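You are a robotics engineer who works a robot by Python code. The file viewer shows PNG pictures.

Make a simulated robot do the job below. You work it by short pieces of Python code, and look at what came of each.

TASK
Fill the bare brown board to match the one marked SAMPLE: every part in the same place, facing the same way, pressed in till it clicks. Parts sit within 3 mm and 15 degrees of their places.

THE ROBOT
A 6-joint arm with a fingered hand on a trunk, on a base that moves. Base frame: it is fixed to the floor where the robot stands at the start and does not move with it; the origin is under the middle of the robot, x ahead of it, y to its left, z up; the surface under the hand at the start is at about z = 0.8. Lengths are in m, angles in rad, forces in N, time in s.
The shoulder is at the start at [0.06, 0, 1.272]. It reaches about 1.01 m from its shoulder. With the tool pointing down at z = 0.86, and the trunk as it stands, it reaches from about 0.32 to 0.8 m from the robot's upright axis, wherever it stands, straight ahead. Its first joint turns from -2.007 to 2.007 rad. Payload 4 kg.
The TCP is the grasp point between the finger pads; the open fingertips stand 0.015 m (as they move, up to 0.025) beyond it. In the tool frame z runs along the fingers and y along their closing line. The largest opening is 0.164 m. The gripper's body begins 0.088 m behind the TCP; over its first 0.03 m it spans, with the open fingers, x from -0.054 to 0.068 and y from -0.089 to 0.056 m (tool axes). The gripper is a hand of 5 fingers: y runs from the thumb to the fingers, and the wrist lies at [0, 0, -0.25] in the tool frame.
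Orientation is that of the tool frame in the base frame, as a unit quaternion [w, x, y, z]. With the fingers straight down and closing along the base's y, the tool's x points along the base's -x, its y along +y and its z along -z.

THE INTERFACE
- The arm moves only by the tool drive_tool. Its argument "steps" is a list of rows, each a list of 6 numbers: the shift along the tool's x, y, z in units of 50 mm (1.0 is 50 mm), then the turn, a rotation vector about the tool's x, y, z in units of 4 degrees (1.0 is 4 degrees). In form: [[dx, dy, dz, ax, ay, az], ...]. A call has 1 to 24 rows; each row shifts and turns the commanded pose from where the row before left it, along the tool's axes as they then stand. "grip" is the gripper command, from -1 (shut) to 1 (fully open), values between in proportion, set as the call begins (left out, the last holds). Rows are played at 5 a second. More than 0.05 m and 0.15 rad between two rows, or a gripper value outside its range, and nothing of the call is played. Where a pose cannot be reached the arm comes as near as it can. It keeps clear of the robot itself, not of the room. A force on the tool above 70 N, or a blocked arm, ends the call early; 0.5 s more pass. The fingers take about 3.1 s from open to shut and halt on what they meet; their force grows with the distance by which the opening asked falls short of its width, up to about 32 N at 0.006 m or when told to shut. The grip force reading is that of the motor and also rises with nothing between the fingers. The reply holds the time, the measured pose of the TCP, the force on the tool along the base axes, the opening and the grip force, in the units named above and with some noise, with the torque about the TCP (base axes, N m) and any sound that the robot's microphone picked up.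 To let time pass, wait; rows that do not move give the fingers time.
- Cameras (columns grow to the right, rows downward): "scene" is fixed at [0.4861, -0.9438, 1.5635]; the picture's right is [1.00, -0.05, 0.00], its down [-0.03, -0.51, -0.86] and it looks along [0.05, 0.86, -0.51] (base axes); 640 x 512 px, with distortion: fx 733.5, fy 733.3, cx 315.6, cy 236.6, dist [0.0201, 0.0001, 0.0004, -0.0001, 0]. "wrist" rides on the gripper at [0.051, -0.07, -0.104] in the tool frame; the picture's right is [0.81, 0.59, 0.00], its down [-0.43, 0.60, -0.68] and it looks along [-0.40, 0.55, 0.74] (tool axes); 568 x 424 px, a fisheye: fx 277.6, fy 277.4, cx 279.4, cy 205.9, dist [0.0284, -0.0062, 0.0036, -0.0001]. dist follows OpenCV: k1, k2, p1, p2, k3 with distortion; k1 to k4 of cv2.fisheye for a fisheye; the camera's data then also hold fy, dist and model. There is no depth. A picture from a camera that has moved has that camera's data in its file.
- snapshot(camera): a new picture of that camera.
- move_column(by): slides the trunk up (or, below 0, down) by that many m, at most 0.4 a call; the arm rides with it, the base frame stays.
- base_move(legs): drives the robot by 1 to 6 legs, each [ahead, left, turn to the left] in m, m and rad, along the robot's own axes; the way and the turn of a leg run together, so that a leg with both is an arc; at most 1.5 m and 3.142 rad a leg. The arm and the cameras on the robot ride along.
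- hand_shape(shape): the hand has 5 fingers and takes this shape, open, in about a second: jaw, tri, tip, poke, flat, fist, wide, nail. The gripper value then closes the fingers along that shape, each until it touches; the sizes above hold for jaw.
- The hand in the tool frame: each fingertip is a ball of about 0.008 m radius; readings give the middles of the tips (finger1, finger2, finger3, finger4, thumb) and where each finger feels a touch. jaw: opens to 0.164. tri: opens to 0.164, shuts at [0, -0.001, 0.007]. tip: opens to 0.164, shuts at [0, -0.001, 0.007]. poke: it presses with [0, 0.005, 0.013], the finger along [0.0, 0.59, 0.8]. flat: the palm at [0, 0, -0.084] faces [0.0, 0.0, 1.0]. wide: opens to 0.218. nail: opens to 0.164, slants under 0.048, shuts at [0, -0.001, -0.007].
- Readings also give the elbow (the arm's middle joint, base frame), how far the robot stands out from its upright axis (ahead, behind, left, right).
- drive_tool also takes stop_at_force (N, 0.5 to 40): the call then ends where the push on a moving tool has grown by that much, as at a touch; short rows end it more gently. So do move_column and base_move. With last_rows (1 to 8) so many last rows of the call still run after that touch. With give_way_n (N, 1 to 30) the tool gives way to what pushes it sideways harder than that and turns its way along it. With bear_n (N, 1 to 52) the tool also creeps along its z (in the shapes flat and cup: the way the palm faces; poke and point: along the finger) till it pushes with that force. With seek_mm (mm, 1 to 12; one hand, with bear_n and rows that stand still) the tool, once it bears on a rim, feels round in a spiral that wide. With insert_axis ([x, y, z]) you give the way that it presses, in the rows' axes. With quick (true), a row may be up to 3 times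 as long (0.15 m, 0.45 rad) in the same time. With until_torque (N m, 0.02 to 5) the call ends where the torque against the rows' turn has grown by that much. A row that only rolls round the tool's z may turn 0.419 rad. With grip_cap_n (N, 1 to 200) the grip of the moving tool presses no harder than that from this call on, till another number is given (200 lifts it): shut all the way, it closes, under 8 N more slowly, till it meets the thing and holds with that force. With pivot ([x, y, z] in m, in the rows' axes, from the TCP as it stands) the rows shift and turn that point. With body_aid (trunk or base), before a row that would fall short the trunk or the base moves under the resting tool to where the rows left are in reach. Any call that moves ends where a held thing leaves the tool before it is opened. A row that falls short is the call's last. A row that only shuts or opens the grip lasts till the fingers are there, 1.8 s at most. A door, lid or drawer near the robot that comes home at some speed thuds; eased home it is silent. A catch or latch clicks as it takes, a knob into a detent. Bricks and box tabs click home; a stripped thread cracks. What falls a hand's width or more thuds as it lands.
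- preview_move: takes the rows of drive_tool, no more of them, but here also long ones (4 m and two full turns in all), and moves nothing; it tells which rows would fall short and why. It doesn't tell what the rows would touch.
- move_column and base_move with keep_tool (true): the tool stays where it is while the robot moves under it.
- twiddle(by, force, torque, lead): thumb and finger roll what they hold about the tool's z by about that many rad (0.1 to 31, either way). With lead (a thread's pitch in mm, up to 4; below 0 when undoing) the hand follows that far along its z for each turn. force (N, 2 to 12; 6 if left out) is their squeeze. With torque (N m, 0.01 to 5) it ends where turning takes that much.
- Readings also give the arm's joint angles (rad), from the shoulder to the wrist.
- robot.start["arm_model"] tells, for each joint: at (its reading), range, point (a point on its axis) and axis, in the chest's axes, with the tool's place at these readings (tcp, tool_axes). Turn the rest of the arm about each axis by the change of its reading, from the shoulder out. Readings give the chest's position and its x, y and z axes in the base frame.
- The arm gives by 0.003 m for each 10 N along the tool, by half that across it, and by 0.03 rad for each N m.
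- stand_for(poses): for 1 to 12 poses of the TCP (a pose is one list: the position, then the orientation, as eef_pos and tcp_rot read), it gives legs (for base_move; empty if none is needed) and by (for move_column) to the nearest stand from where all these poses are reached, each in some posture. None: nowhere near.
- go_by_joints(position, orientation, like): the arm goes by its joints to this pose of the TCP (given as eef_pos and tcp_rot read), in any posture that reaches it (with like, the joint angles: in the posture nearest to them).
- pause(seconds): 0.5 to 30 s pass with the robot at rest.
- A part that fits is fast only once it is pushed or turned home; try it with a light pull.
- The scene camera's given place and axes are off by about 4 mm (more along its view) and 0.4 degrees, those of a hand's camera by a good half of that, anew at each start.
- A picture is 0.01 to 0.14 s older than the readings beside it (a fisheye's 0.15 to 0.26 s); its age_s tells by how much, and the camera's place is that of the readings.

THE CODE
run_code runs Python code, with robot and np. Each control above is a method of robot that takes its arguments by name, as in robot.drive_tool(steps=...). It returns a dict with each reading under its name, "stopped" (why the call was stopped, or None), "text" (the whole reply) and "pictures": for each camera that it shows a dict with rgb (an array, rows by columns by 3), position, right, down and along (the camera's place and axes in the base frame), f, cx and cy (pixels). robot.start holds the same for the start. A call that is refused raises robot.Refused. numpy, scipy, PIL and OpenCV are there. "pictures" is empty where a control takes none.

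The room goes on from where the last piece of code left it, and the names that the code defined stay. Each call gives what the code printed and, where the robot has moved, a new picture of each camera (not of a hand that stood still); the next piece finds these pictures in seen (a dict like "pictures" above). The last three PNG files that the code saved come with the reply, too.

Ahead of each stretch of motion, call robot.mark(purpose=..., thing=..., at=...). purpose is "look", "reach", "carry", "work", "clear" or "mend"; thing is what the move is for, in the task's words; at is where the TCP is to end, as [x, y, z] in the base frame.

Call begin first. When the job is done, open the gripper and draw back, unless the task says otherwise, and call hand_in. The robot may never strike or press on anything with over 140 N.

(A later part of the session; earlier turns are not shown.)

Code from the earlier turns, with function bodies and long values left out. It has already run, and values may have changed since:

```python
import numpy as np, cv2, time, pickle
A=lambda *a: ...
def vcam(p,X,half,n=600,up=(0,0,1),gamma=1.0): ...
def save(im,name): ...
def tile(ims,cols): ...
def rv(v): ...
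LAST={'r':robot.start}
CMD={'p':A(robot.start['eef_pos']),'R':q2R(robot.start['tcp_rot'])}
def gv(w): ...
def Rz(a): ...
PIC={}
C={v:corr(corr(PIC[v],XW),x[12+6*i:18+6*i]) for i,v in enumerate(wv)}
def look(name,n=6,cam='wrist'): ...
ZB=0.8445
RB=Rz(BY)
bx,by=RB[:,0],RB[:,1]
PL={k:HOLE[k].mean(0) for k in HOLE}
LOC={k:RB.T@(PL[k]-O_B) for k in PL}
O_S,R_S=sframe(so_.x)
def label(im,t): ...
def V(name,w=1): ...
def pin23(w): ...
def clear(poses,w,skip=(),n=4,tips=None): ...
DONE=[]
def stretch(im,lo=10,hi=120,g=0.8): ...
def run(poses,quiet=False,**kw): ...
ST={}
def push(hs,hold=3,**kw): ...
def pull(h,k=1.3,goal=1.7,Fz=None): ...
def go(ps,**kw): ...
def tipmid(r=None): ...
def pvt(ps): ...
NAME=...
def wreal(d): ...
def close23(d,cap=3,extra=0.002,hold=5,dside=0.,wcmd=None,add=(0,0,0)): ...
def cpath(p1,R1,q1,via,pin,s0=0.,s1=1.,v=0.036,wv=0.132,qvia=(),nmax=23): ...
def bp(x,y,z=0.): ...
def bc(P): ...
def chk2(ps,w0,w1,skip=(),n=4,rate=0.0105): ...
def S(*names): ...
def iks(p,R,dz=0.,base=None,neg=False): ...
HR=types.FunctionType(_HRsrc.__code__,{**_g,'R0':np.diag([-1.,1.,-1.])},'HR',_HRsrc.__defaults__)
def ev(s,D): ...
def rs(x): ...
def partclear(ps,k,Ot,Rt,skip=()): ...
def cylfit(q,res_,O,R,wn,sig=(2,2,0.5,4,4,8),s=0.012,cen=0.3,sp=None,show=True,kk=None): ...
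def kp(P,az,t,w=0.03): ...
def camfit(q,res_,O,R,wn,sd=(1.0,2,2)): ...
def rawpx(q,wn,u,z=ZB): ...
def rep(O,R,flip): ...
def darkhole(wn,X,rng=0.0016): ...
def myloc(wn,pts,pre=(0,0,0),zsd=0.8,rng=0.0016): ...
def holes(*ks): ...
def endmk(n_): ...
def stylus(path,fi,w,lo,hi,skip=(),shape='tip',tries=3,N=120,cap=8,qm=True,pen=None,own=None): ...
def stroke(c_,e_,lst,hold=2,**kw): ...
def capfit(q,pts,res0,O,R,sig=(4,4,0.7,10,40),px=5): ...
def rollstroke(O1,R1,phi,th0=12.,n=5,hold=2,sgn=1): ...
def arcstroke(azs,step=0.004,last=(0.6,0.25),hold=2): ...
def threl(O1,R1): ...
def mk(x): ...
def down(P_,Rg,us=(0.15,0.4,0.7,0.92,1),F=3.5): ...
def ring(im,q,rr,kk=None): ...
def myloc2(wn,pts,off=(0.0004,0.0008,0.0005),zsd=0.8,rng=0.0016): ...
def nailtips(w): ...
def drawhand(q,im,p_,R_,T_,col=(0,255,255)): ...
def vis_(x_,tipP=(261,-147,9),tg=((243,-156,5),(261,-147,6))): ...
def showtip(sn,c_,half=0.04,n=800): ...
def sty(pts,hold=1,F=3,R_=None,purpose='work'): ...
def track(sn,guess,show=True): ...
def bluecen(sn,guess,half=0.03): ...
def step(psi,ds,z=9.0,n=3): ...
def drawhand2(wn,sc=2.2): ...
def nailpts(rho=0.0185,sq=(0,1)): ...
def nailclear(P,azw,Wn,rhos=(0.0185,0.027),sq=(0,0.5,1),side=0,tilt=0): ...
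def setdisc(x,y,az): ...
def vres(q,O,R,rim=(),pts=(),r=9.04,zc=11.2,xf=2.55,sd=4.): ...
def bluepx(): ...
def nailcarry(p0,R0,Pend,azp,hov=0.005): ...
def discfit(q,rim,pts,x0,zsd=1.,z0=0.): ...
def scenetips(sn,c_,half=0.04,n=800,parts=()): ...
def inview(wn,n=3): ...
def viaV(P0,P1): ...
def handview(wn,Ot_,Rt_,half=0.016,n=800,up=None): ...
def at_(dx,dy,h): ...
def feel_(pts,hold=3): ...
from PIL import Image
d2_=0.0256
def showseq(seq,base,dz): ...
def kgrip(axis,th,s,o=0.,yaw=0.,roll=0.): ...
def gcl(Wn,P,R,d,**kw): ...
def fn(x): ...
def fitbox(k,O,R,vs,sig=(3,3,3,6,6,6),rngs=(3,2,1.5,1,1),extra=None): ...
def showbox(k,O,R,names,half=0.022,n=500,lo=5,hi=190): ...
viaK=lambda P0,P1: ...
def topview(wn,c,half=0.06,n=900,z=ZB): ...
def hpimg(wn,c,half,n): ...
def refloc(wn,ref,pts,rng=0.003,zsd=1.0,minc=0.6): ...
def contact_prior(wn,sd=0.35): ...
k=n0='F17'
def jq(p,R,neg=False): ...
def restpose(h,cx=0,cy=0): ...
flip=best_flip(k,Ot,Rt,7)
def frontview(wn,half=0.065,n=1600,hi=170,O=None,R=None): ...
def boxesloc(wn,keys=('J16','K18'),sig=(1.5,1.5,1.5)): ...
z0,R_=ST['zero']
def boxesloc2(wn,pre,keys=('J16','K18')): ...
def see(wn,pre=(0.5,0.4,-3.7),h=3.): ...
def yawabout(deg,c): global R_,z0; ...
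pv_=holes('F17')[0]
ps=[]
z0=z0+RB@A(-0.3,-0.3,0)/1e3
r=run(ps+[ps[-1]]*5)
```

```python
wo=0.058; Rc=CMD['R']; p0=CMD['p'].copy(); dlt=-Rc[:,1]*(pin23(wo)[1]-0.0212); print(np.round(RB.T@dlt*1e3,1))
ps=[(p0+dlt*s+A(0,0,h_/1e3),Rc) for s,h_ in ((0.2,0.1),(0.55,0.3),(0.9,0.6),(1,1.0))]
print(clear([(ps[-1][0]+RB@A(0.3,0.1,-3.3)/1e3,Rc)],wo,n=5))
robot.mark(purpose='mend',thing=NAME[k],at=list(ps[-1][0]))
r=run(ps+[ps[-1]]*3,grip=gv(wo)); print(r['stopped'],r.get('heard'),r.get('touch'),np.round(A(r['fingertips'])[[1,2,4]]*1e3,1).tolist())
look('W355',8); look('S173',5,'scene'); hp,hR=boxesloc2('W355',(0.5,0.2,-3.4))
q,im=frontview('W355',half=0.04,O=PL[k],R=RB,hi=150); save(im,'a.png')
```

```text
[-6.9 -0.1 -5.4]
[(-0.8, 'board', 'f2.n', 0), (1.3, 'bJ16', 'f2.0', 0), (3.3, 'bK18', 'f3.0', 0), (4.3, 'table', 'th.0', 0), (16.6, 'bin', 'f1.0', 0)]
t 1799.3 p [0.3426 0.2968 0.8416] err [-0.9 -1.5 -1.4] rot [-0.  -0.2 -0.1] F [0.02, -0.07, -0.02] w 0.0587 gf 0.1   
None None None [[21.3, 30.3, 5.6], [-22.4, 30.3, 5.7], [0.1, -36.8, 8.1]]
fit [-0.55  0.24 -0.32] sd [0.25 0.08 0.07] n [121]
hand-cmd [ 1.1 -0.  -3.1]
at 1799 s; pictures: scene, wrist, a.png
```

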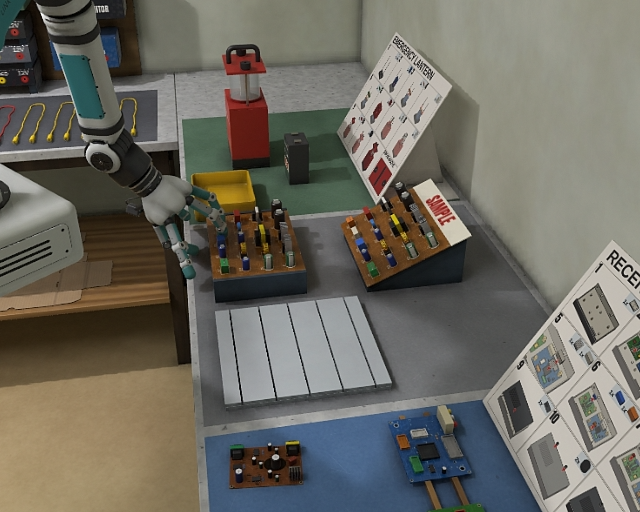

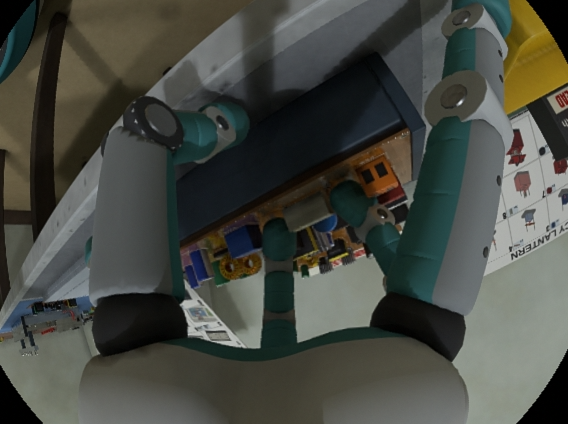

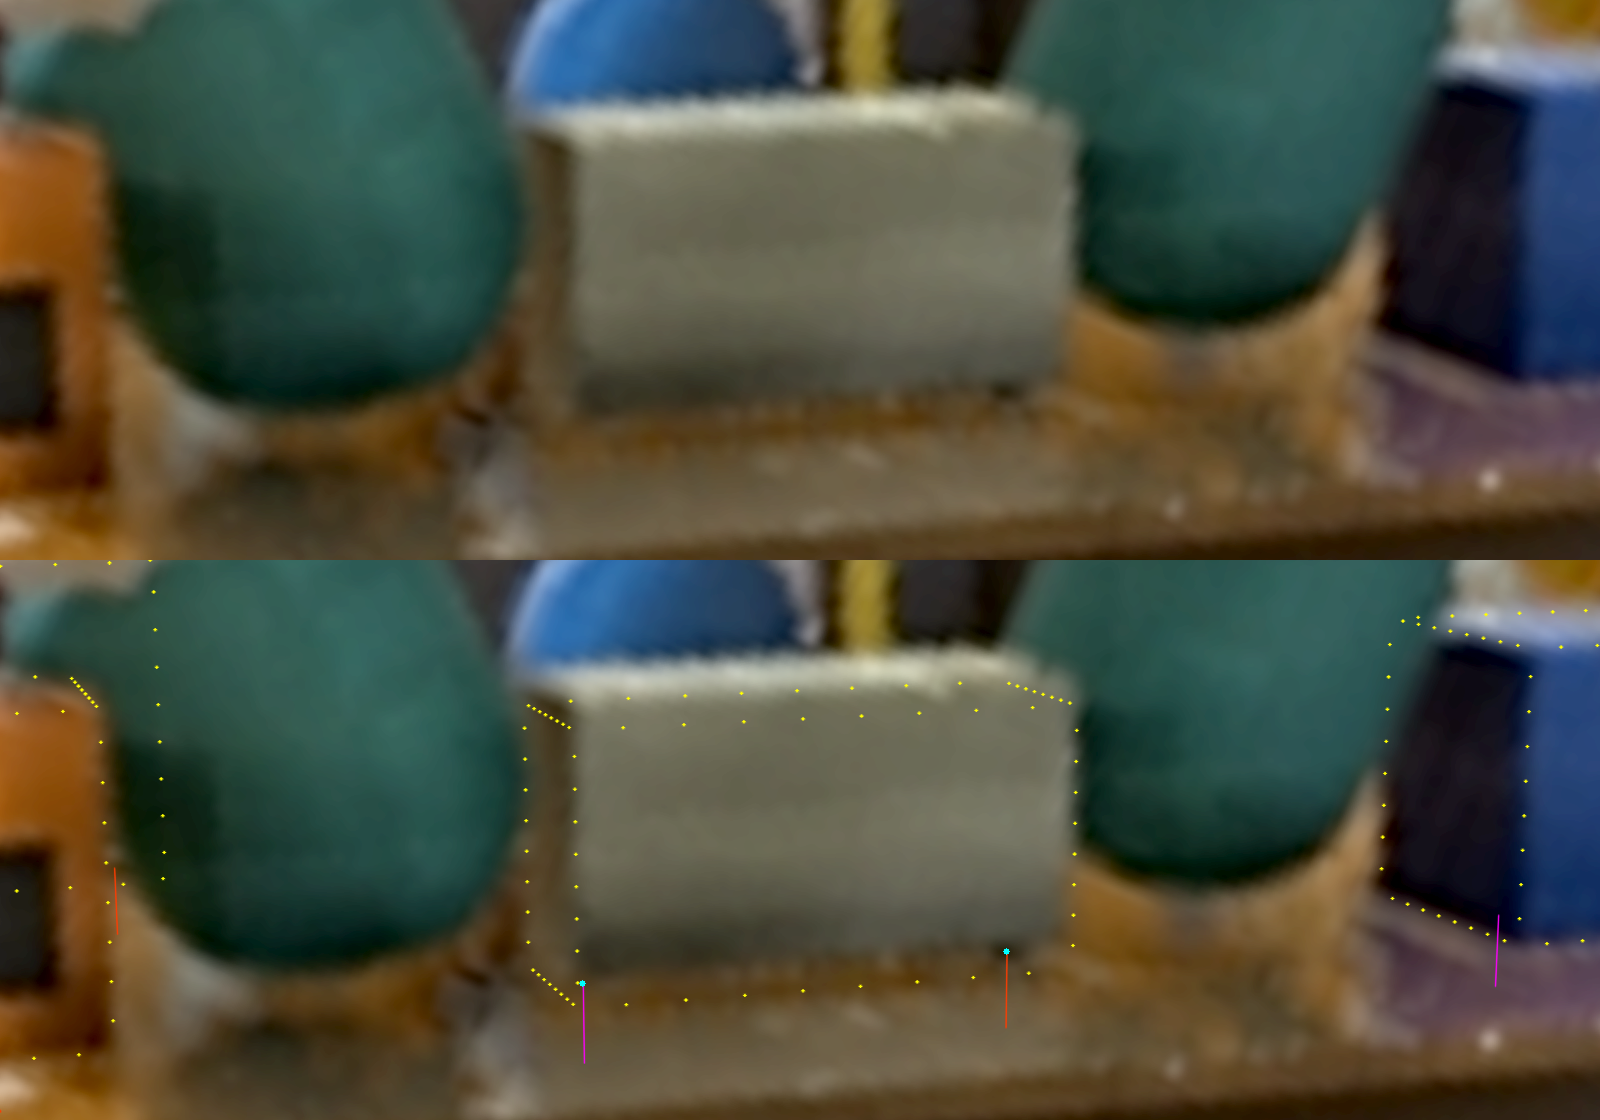

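```python
Tm=hp+hR@tipmid(); print(np.round(RB.T@(Tm-PL[k])*1e3,1))
O5,R5=fitbox(k,PL[k]+A(0,0,0.0014),RB@Rz(flip),[V('W355')],sig=(0.4,0.4,1,2,3,1)); rep(O5,R5,flip)
dT=PL[k]+A(0,0,0.0120)-Tm; dT=RB@(RB.T@dT*A(1,0.5,1)); print(np.round(RB.T@dT*1e3,1))
robot.mark(purpose='reach',thing=NAME[k],at=list(CMD['p']+dT))
p0=CMD['p'].copy(); r=run([(p0+dT*s,CMD['R']) for s in (0.5,0.9,1)],quiet=True)
r=close23(d2_,cap=2.5,extra=0.0025); print(r.get('touch'),r.get('heard'))
hp,hR,O5,R5=see('W356',pre=(0.8,0.1,-3.4),h=1.5)
Tt=hp+A(LAST['r']['fingertips'])[[1,2]]@hR.T; print('tips over place',np.round((Tt-PL[k])@RB*1e3,1).tolist())
```

```text
[ 2.3 -1.   9.8]
fit [ 0.02  0.1   0.11 -0.17 -0.58  0.43] sd [0.37 0.14 0.1  0.53 1.15 0.83] n [69]
off [0.1 0.1 1.5] pins [ 0.1  0.  -2.5] rot [-0.2 -0.6  0.4]
[-2.3  0.5  2.2]
t 1801.5 p [0.3445 0.2976 0.8461] err [-1.2 -1.6 -2.7] rot [-0.  -0.2 -0.1] F [-0.2, 0.8, -0.4] w 0.0473 gf 2.5   {2: [12.8, 24.6, 6.0], 3: [-13.5, 25.2, 5.8]}
  tips [[18.9, 25.9, 5.7], [-20.0, 24.8, 6.2], [-0.4, -29.0, 6.1]]
[None, [0.0128, 0.0246, 0.006], [-0.0135, 0.0252, 0.0058], None, None] None
fit [-0.16  0.3   0.08] sd [0.25 0.08 0.08] n [129]
hand-cmd [ 1.  -0.2 -3.5]
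fit [ 0.72 -0.22  1.31  0.61  1.46  1.31] sd [0.84 0.26 0.17 0.5  0.98 1.19] n [60]
off [ 0.5 -0.2  2.8] pins [ 0.4 -0.2 -1.2] rot [0.8 1.4 1.3]
tips over place [[1.0, 18.8, 12.2], [0.6, -20.1, 11.6]]
at 1804 s; pictures: scene, wrist, a.png
```

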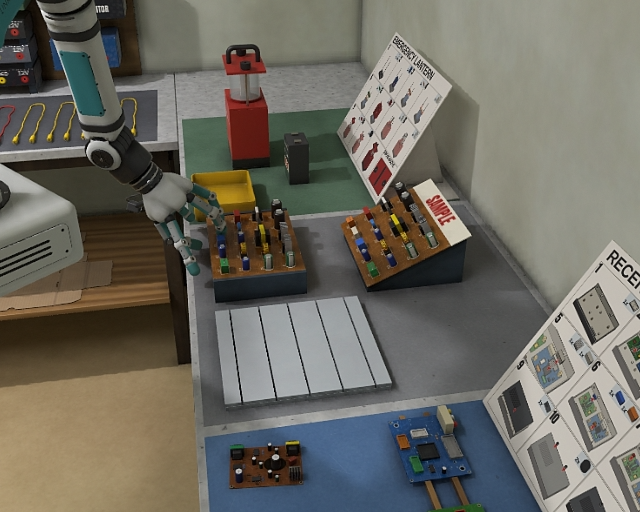

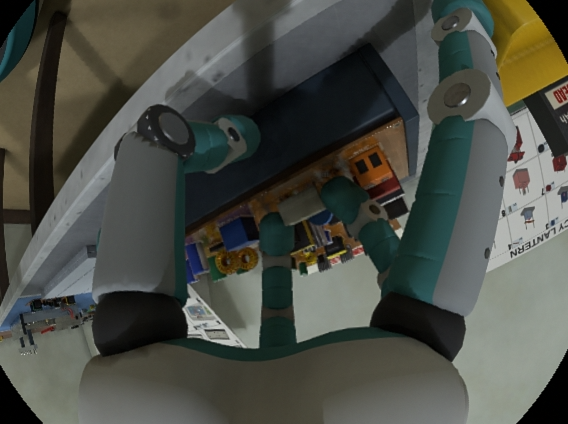

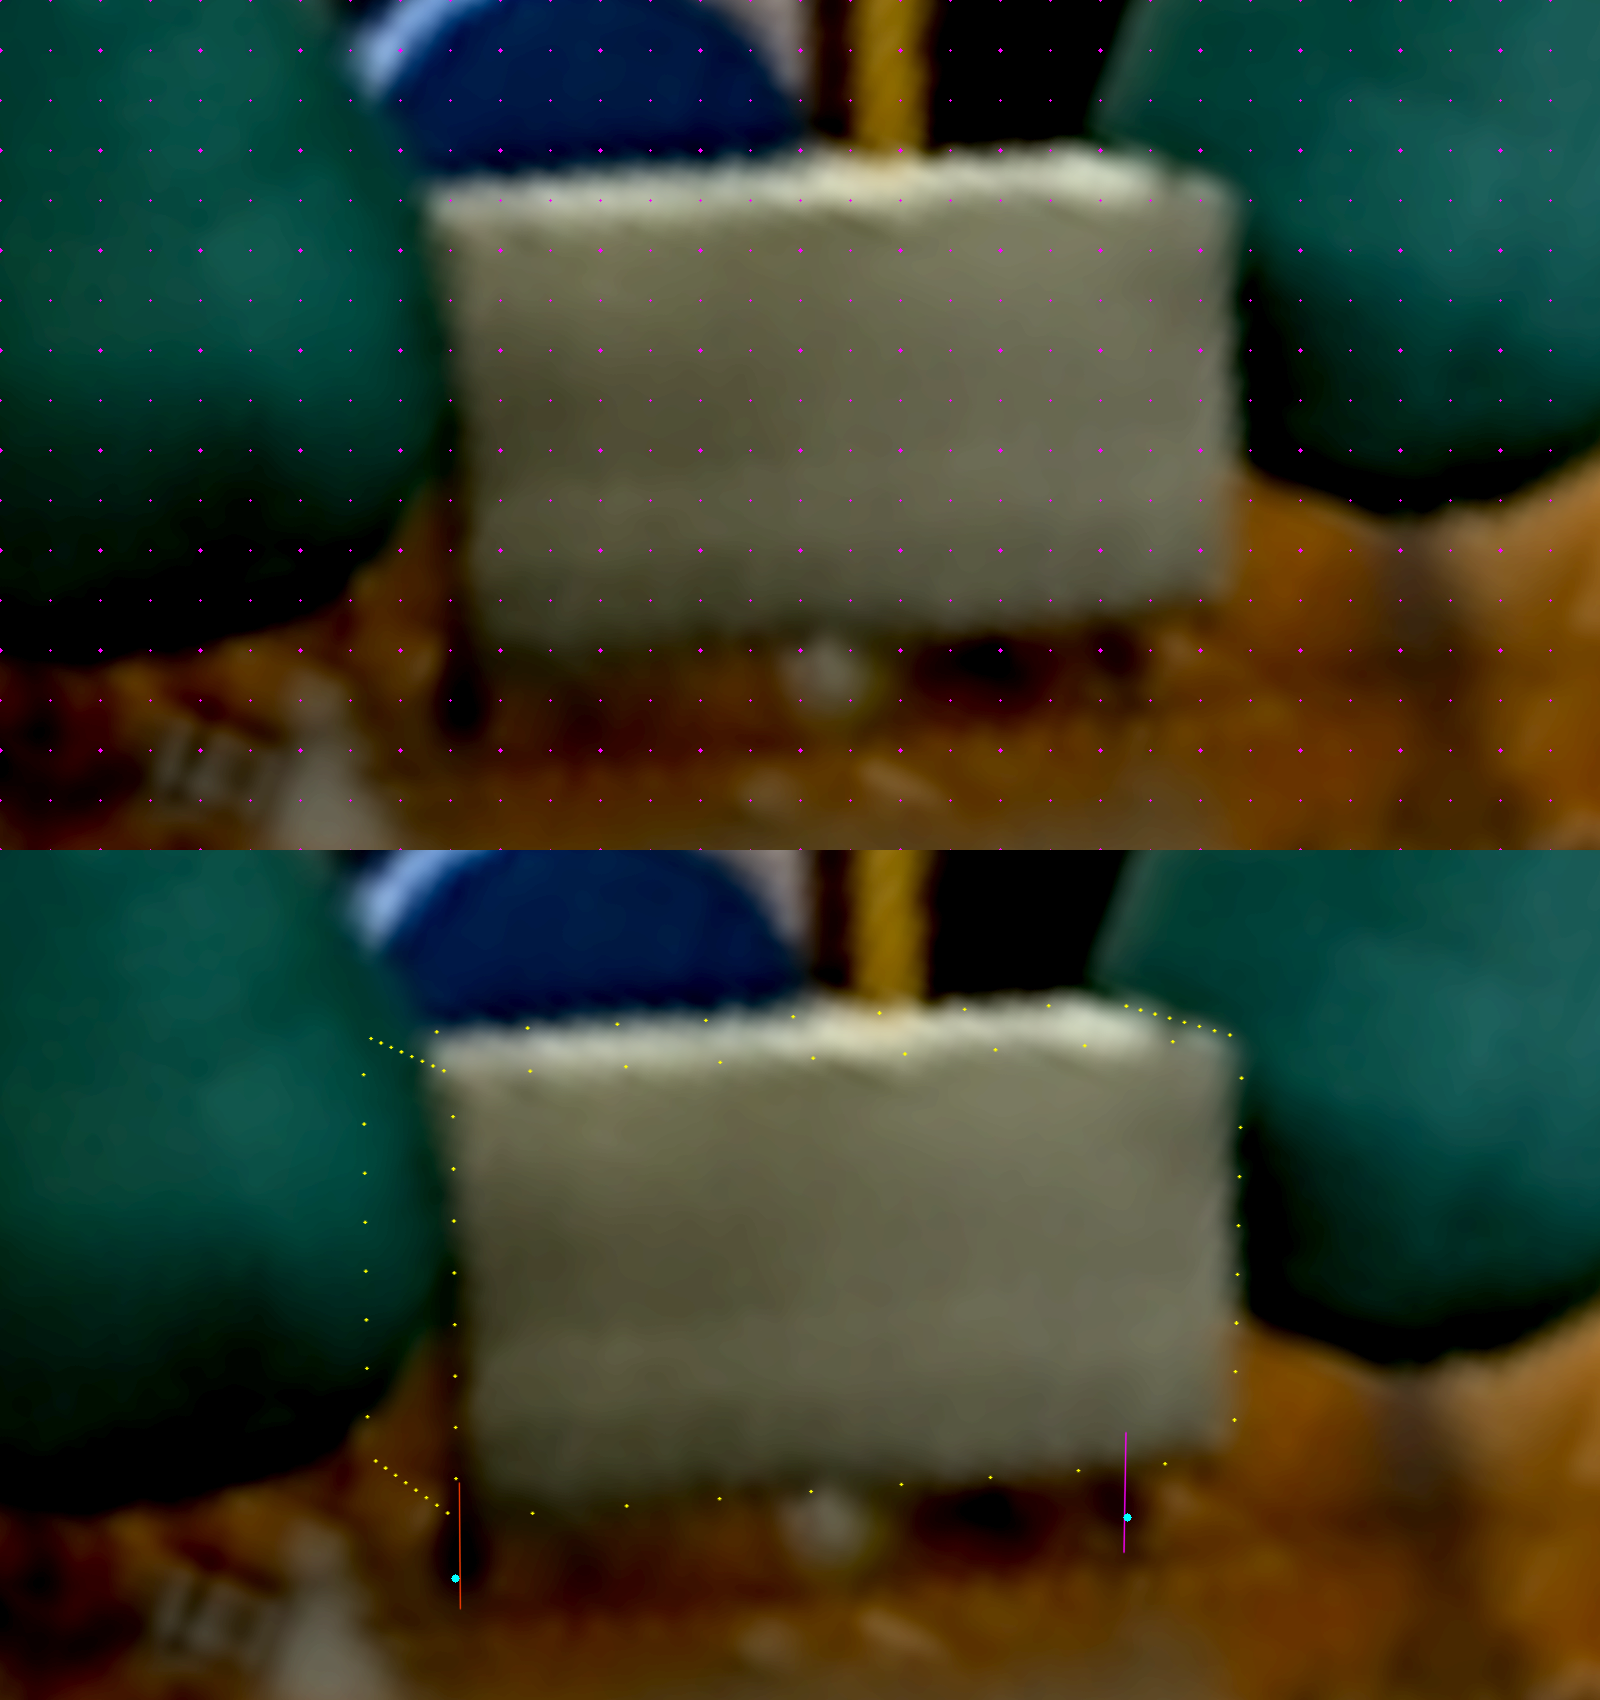

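```python
z0=CMD['p']-A(0,0,0.0028)+RB@A(-0.5,0.3,0)/1e3; R_=CMD['R']; ST['zero']=(z0,R_); robot.mark(purpose='work',thing=NAME[k],at=list(z0))
r=push([1.8,0.6,-0.5,-1.5,-2.2]); print(np.round(RB.T@A(r['mean force']),2),r.get('heard'),r.get('touch'),np.round(A(r['fingertips'])[[1,2,4]]*1e3,1).tolist())
```

```text
t 1806.0 p [0.3436 0.2969 0.8439] err [-1.5 -2.5  0.1] rot [ 0.2 -0.4 -0.1] F [-0.41, -0.34, 3.25] w 0.0479 gf 2.7  HEARD snap {2: [19.5, 22.2, 13.1], 3: [-13.7, 25.8, 6.1]}
[-0.45 -0.29  3.25] snap [None, [0.0195, 0.0222, 0.0131], [-0.0137, 0.0258, 0.0061], None, None] [[18.9, 25.9, 5.7], [-19.7, 25.7, 5.6], [-0.4, -29.0, 6.1]]
at 1806 s; pictures: scene, wrist
```

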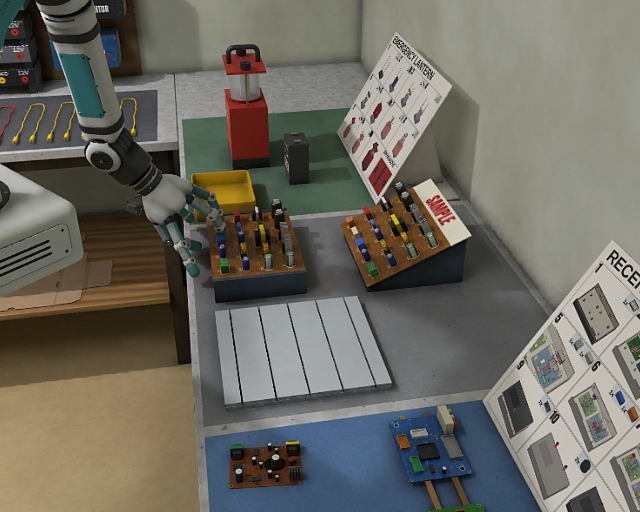

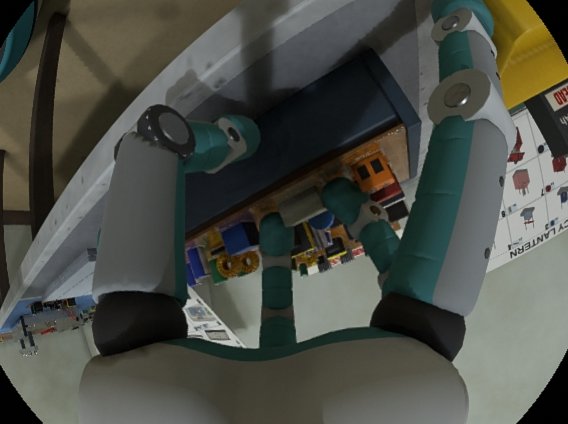

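```python
ok=pull(-2.2,1.5,Fz=3.25); print(ok)
hp,hR,O5,R5=see('W357',pre=(0.8,0.1,-3.4),h=0.2)
```

```text
t 1809.0 p [0.3431 0.2976 0.8449] err [-2.  -1.8 -2.2] rot [ 0.  -0.2 -0.1] F [-0.4, 0.26, -0.8] w 0.0473 gf 2.7   {2: [13.1, 23.4, 5.5], 3: [-13.7, 25.0, 5.8]}
t 1810.1 p [0.3448 0.2983 0.8467] err [-0.3 -1.1 -1. ] rot [ 0.  -0.2 -0.1] F [-0.41, -0.1, -1.2] w 0.0473 gf 2.5   {2: [12.1, 24.1, 5.7], 3: [-13.5, 25.4, 6.4]}
  holds at 1.2 N
True
fit [-0.41  0.12  0.19] sd [0.25 0.08 0.08] n [128]
hand-cmd [ 1.2 -0.  -3.6]
fit [ 0.05 -0.29  0.23  0.31 -0.54  1.07] sd [0.84 0.24 0.18 0.64 1.04 1.19] n [63]
off [ 0.1 -0.3  0.4] pins [ 0.1 -0.2 -3.6] rot [ 0.2 -0.6  1.1]
at 1813 s; pictures: scene, wrist, a.png
```

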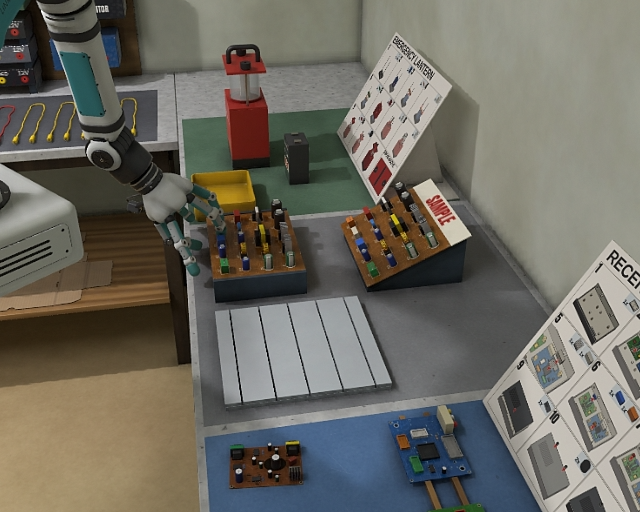

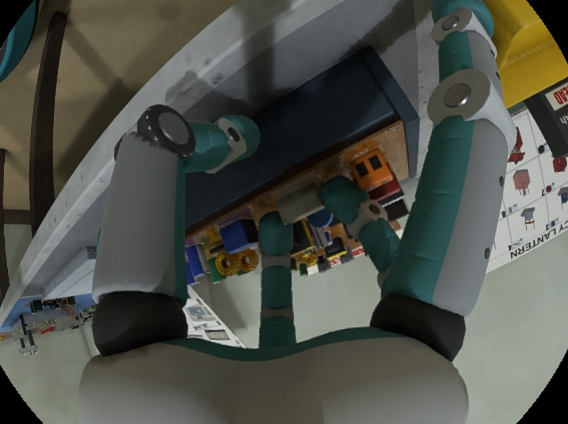

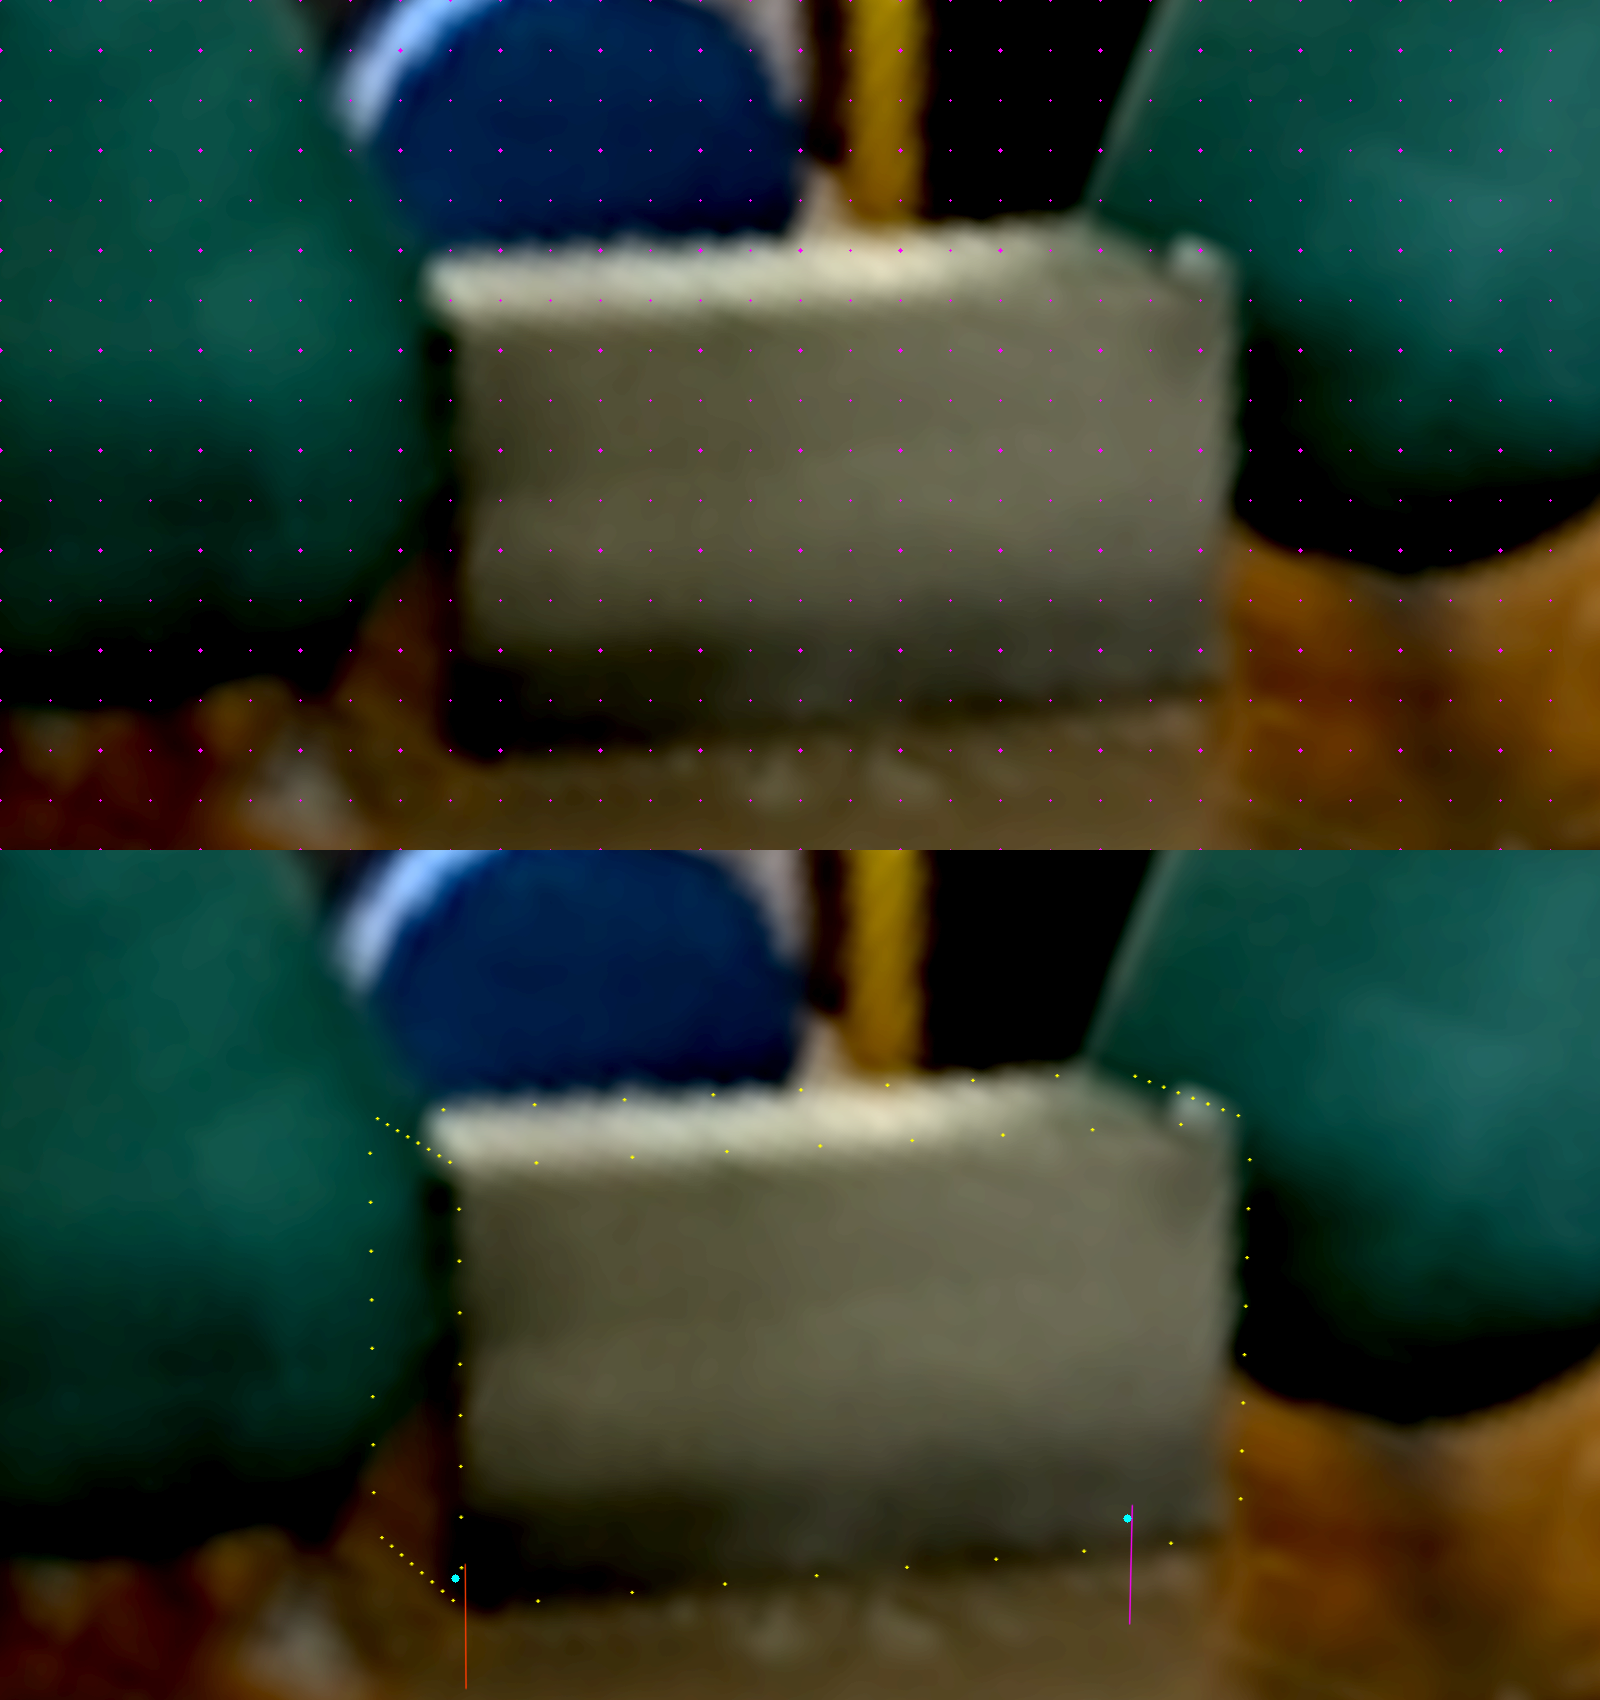

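```python
DONE.append('F17') if 'F17' not in DONE else None
wo=wreal(d2_+0.006); Rc=CMD['R']; p0=CMD['p']-A(0,0,0.0008); dl=-Rc[:,1]*(pin23(wo)[1]-tipmid()[1])
rel=[(p0+dl*s+A(0,0,h),Rc) for s,h in ((0.2,0),(0.55,0.0003),(0.9,0.001),(1,0.003),(1,0.010),(1,0.024),(1,0.042))]
print(wo,clear([(p_+RB@A(1,0,-3.5)/1e3,R_x) for p_,R_x in rel[3:]],wo,n=5))
for az,tl,P_ in ((7,-5,bp(-60,10,190)),(7,5,bp(-50,10,190)),(20,0,bp(-50,10,190)),(30,0,bp(-40,10,200))):
    Rf=HR(az,tl,0); q_,m_=iks(P_,Rf); cam=P_+Rf@A(0.051,-0.07,-0.104); al=Rf@A(-0.40,0.55,0.74); print(az,tl,None if q_ is None else np.round(q_,2),round(m_,2),bc(cam),bc(cam+al*(ZB-cam[2])/al[2]))
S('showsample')
```

```text
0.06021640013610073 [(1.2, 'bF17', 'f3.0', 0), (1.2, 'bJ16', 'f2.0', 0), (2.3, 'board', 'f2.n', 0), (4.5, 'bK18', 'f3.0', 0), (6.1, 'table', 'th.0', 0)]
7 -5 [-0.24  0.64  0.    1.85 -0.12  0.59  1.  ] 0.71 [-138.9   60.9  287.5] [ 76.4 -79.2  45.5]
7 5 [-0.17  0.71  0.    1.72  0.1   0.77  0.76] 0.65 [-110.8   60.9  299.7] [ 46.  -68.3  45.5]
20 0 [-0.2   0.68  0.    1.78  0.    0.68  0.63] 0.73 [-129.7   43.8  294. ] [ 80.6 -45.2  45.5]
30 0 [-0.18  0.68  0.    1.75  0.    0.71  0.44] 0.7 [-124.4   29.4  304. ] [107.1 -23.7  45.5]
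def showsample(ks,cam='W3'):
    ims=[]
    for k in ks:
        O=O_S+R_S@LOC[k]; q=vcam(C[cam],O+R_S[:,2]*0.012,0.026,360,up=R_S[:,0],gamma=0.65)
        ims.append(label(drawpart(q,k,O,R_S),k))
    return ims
at 1813 s; pictures: none, as the robot has not moved
```

```python
Pf=bp(-60,10,195); Rf=HR(18,-2,0); qf,m=iks(Pf,Rf)
robot.mark(purpose='clear',thing=NAME[k],at=list(Pf))
r=run(rel,grip=gv(wo)); print(r['stopped'],r.get('heard'))
pin0=A(0,0,0); P0=CMD['p'].copy()
ps=cpath(Pf,Rf,qf,[(0.25,P0+A(0,0,0.04)),(0.65,0.5*(P0+Pf)+A(0,0,0.03))],pin0,s0=0.05,s1=0.95,wv=0.135,v=0.025)
c=chk2(ps,wo,0.164,n=4); t=pvt(ps); print(len(ps),t,c)
if t.startswith('every') and c[0][0]>8:
    r=go(ps+[ps[-1]]*2,grip=1); print(r['stopped'],r.get('heard'),r['width'])
    look('W358',16); look('S174',16,'scene')
    Image.fromarray(PIC['W358']['rgb']).resize((1704,1272),Image.LANCZOS).save('w.png')
```

```text
t 1814.7 p [0.3385 0.2972 0.882 ] err [-1.5 -1.5 -2.7] rot [ 0.  -0.2 -0.1] F [0.5, -0.4, 0.3] w 0.0595 gf 0.0   
None None
10 every row is in reach [(28.5, 'bin', 'f1.0', 0), (32.7, 'board', 'th.n', 0), (41.5, 'bJ16', 'f2.n', 0), (42.4, 'bK18', 'f3.n', 0)]
t 1817.2 p [0.3901 0.2626 0.9916] err [-1.9 -2.1 -2.4] rot [ 0.2 -0.3  0.1] F [0.03, -0.32, 0.29] w 0.1631 gf 0.2   
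  q [-0.223, 0.639, 0.0, 1.843, -0.035, 0.627, 0.721]
None None 0.1631
at 1817 s; pictures: scene, wrist, w.png
```

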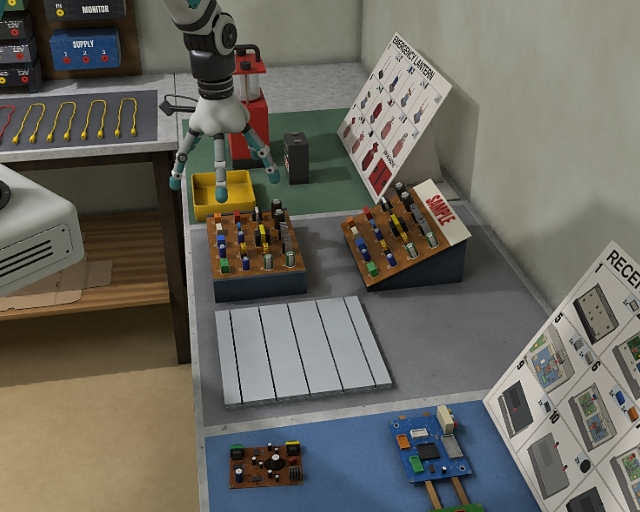

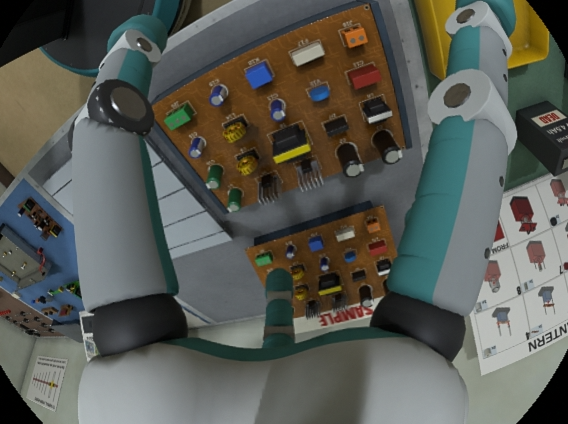

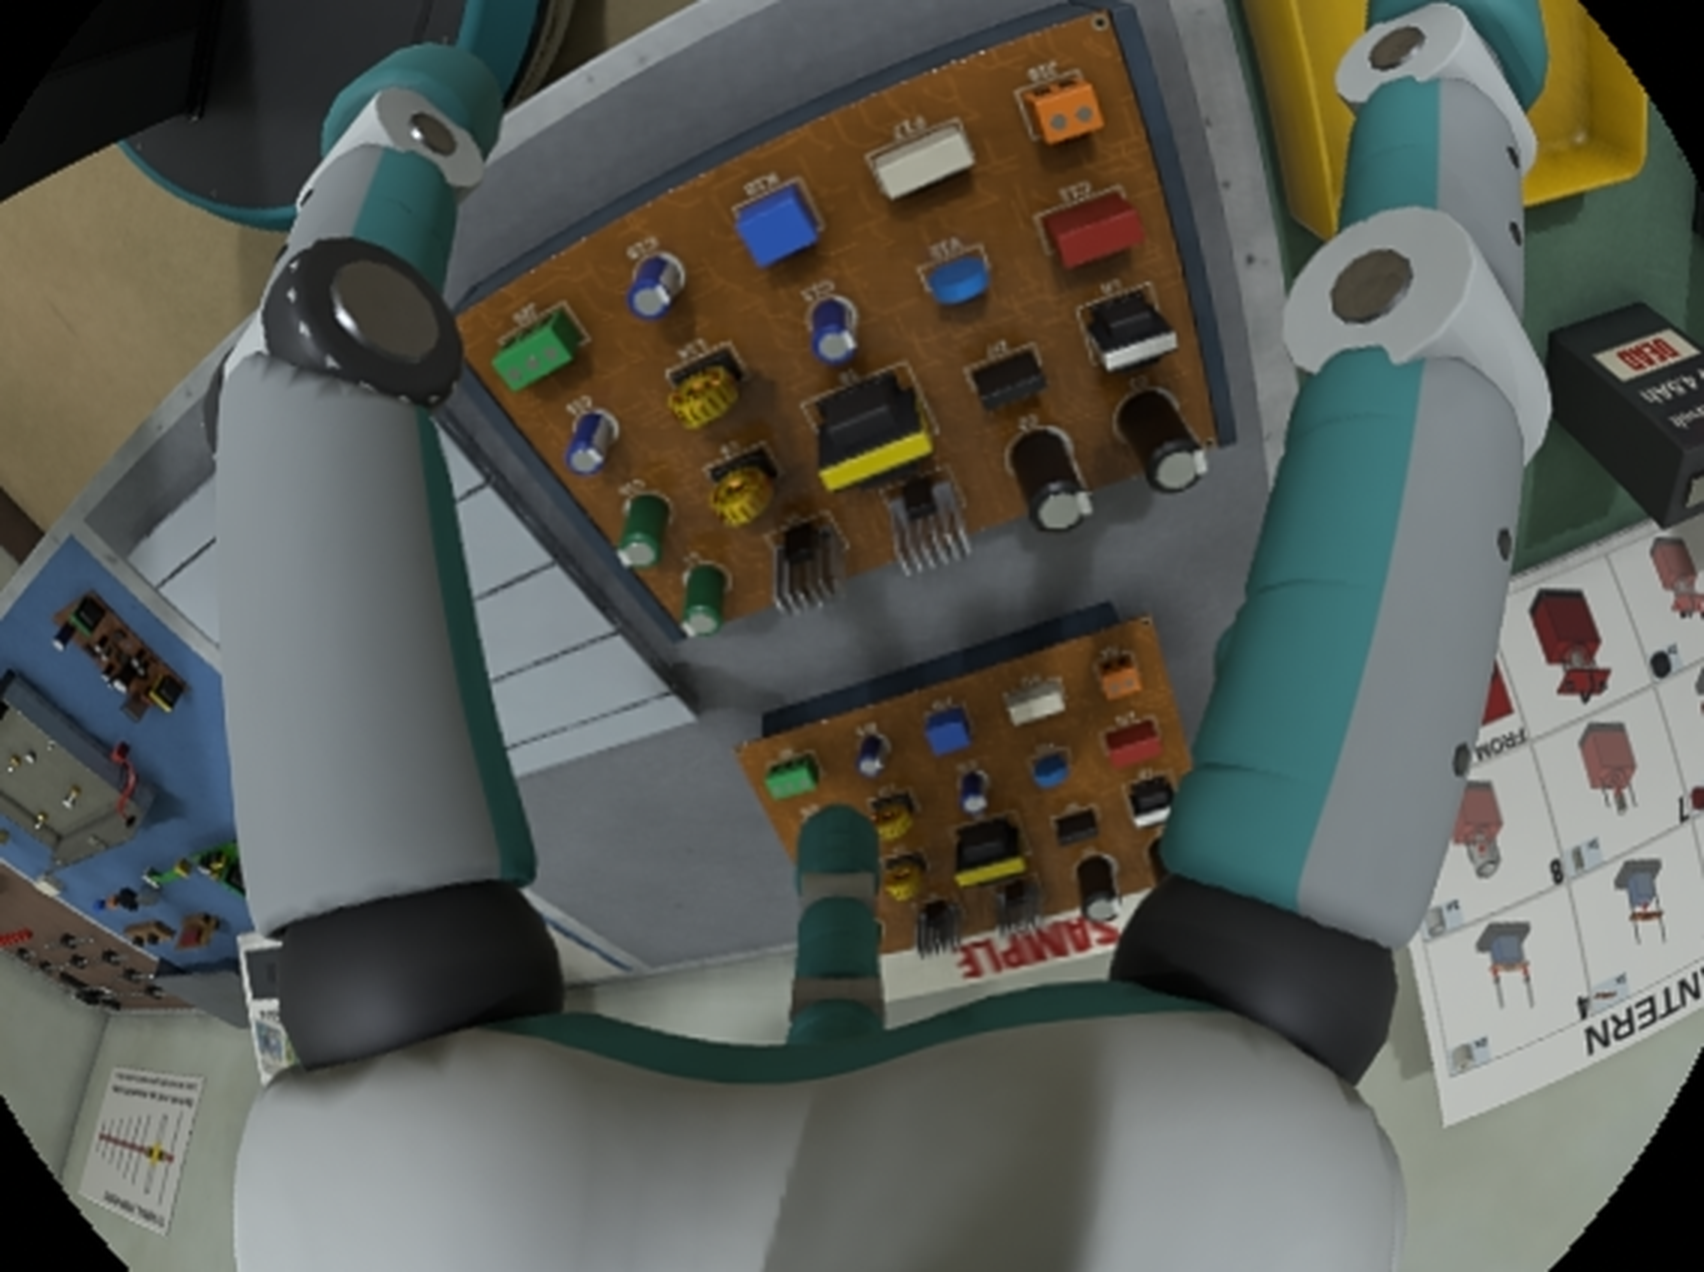

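```python
ks=list(PL.keys())
hp,hR=refloc('W358','W319',[(-53,3.5,3,6.5),(-52.5,-43,3,6.5),(-20,-1,3.5,6),(-13,-49,3,5),(-16,17,3,4),(-9,49,3,4),(-90,4,3,6),(-88,50,3,6)],rng=0.005,zsd=1.5)
def pair(kk,wb='W358',ws='W3',n=300):
    O=O_S+R_S@LOC[kk]; a=vcam(C[ws],O+R_S[:,2]*0.012,0.026,n,up=R_S[:,0],gamma=0.65)['rgb']; b=vcam(C[wb],PL[kk]+A(0,0,0.012),0.026,n,up=bx,gamma=0.65)['rgb']
    return np.concatenate([label(a.copy(),kk+' sample'),label(b.copy(),kk)],0)
save(tile([pair(kk,n=380) for kk in ks[:10]],5),'a.png'); save(tile([pair(kk,n=380) for kk in ks[10:]],5),'b.png')
# scene, both boards
im=PIC['S174']['rgb']; save(cv2.resize(stretch(im[170:305,195:480],5,220,0.8),None,fx=6.8,fy=6.8,interpolation=cv2.INTER_CUBIC),'c.png')
```

```text
[(0.88, [-1.2, -0.5]), (0.88, [-1.3, -0.0]), (0.81, [-1.7, -0.6]), (0.83, [-1.9, 0.4]), (0.85, [-1.6, -0.5]), (0.79, [-1.7, -1.1]), (0.78, [-0.8, -0.4]), (0.88, [-0.9, -0.8])]
camera shift [0.37 0.87 2.26] res [ 0.02 -0.09 -0.01  0.03  0.24  0.03 -0.18  0.33 -0.06  0.02  0.25 -0.06 -0.12 -0.11 -0.09 -0.03]
[(0.87, [-0.0, -0.1]), (0.87, [0.0, 0.0]), (0.8, [-0.1, -0.2]), (0.83, [-0.3, 0.4]), (0.84, [0.0, 0.0]), (0.78, [-0.0, -0.3]), (0.78, [0.2, -0.0]), (0.88, [0.0, 0.1])]
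camera shift [-0.18  0.07  0.47] res [ 0.08 -0.03  0.06 -0.03  0.19 -0.04 -0.15  0.27 -0.06 -0.04  0.16 -0.14 -0.08 -0.11 -0.18  0.15]
hand-cmd [-0.9  0.6  0.3]
at 1817 s; pictures: a.png, b.png, c.png
```

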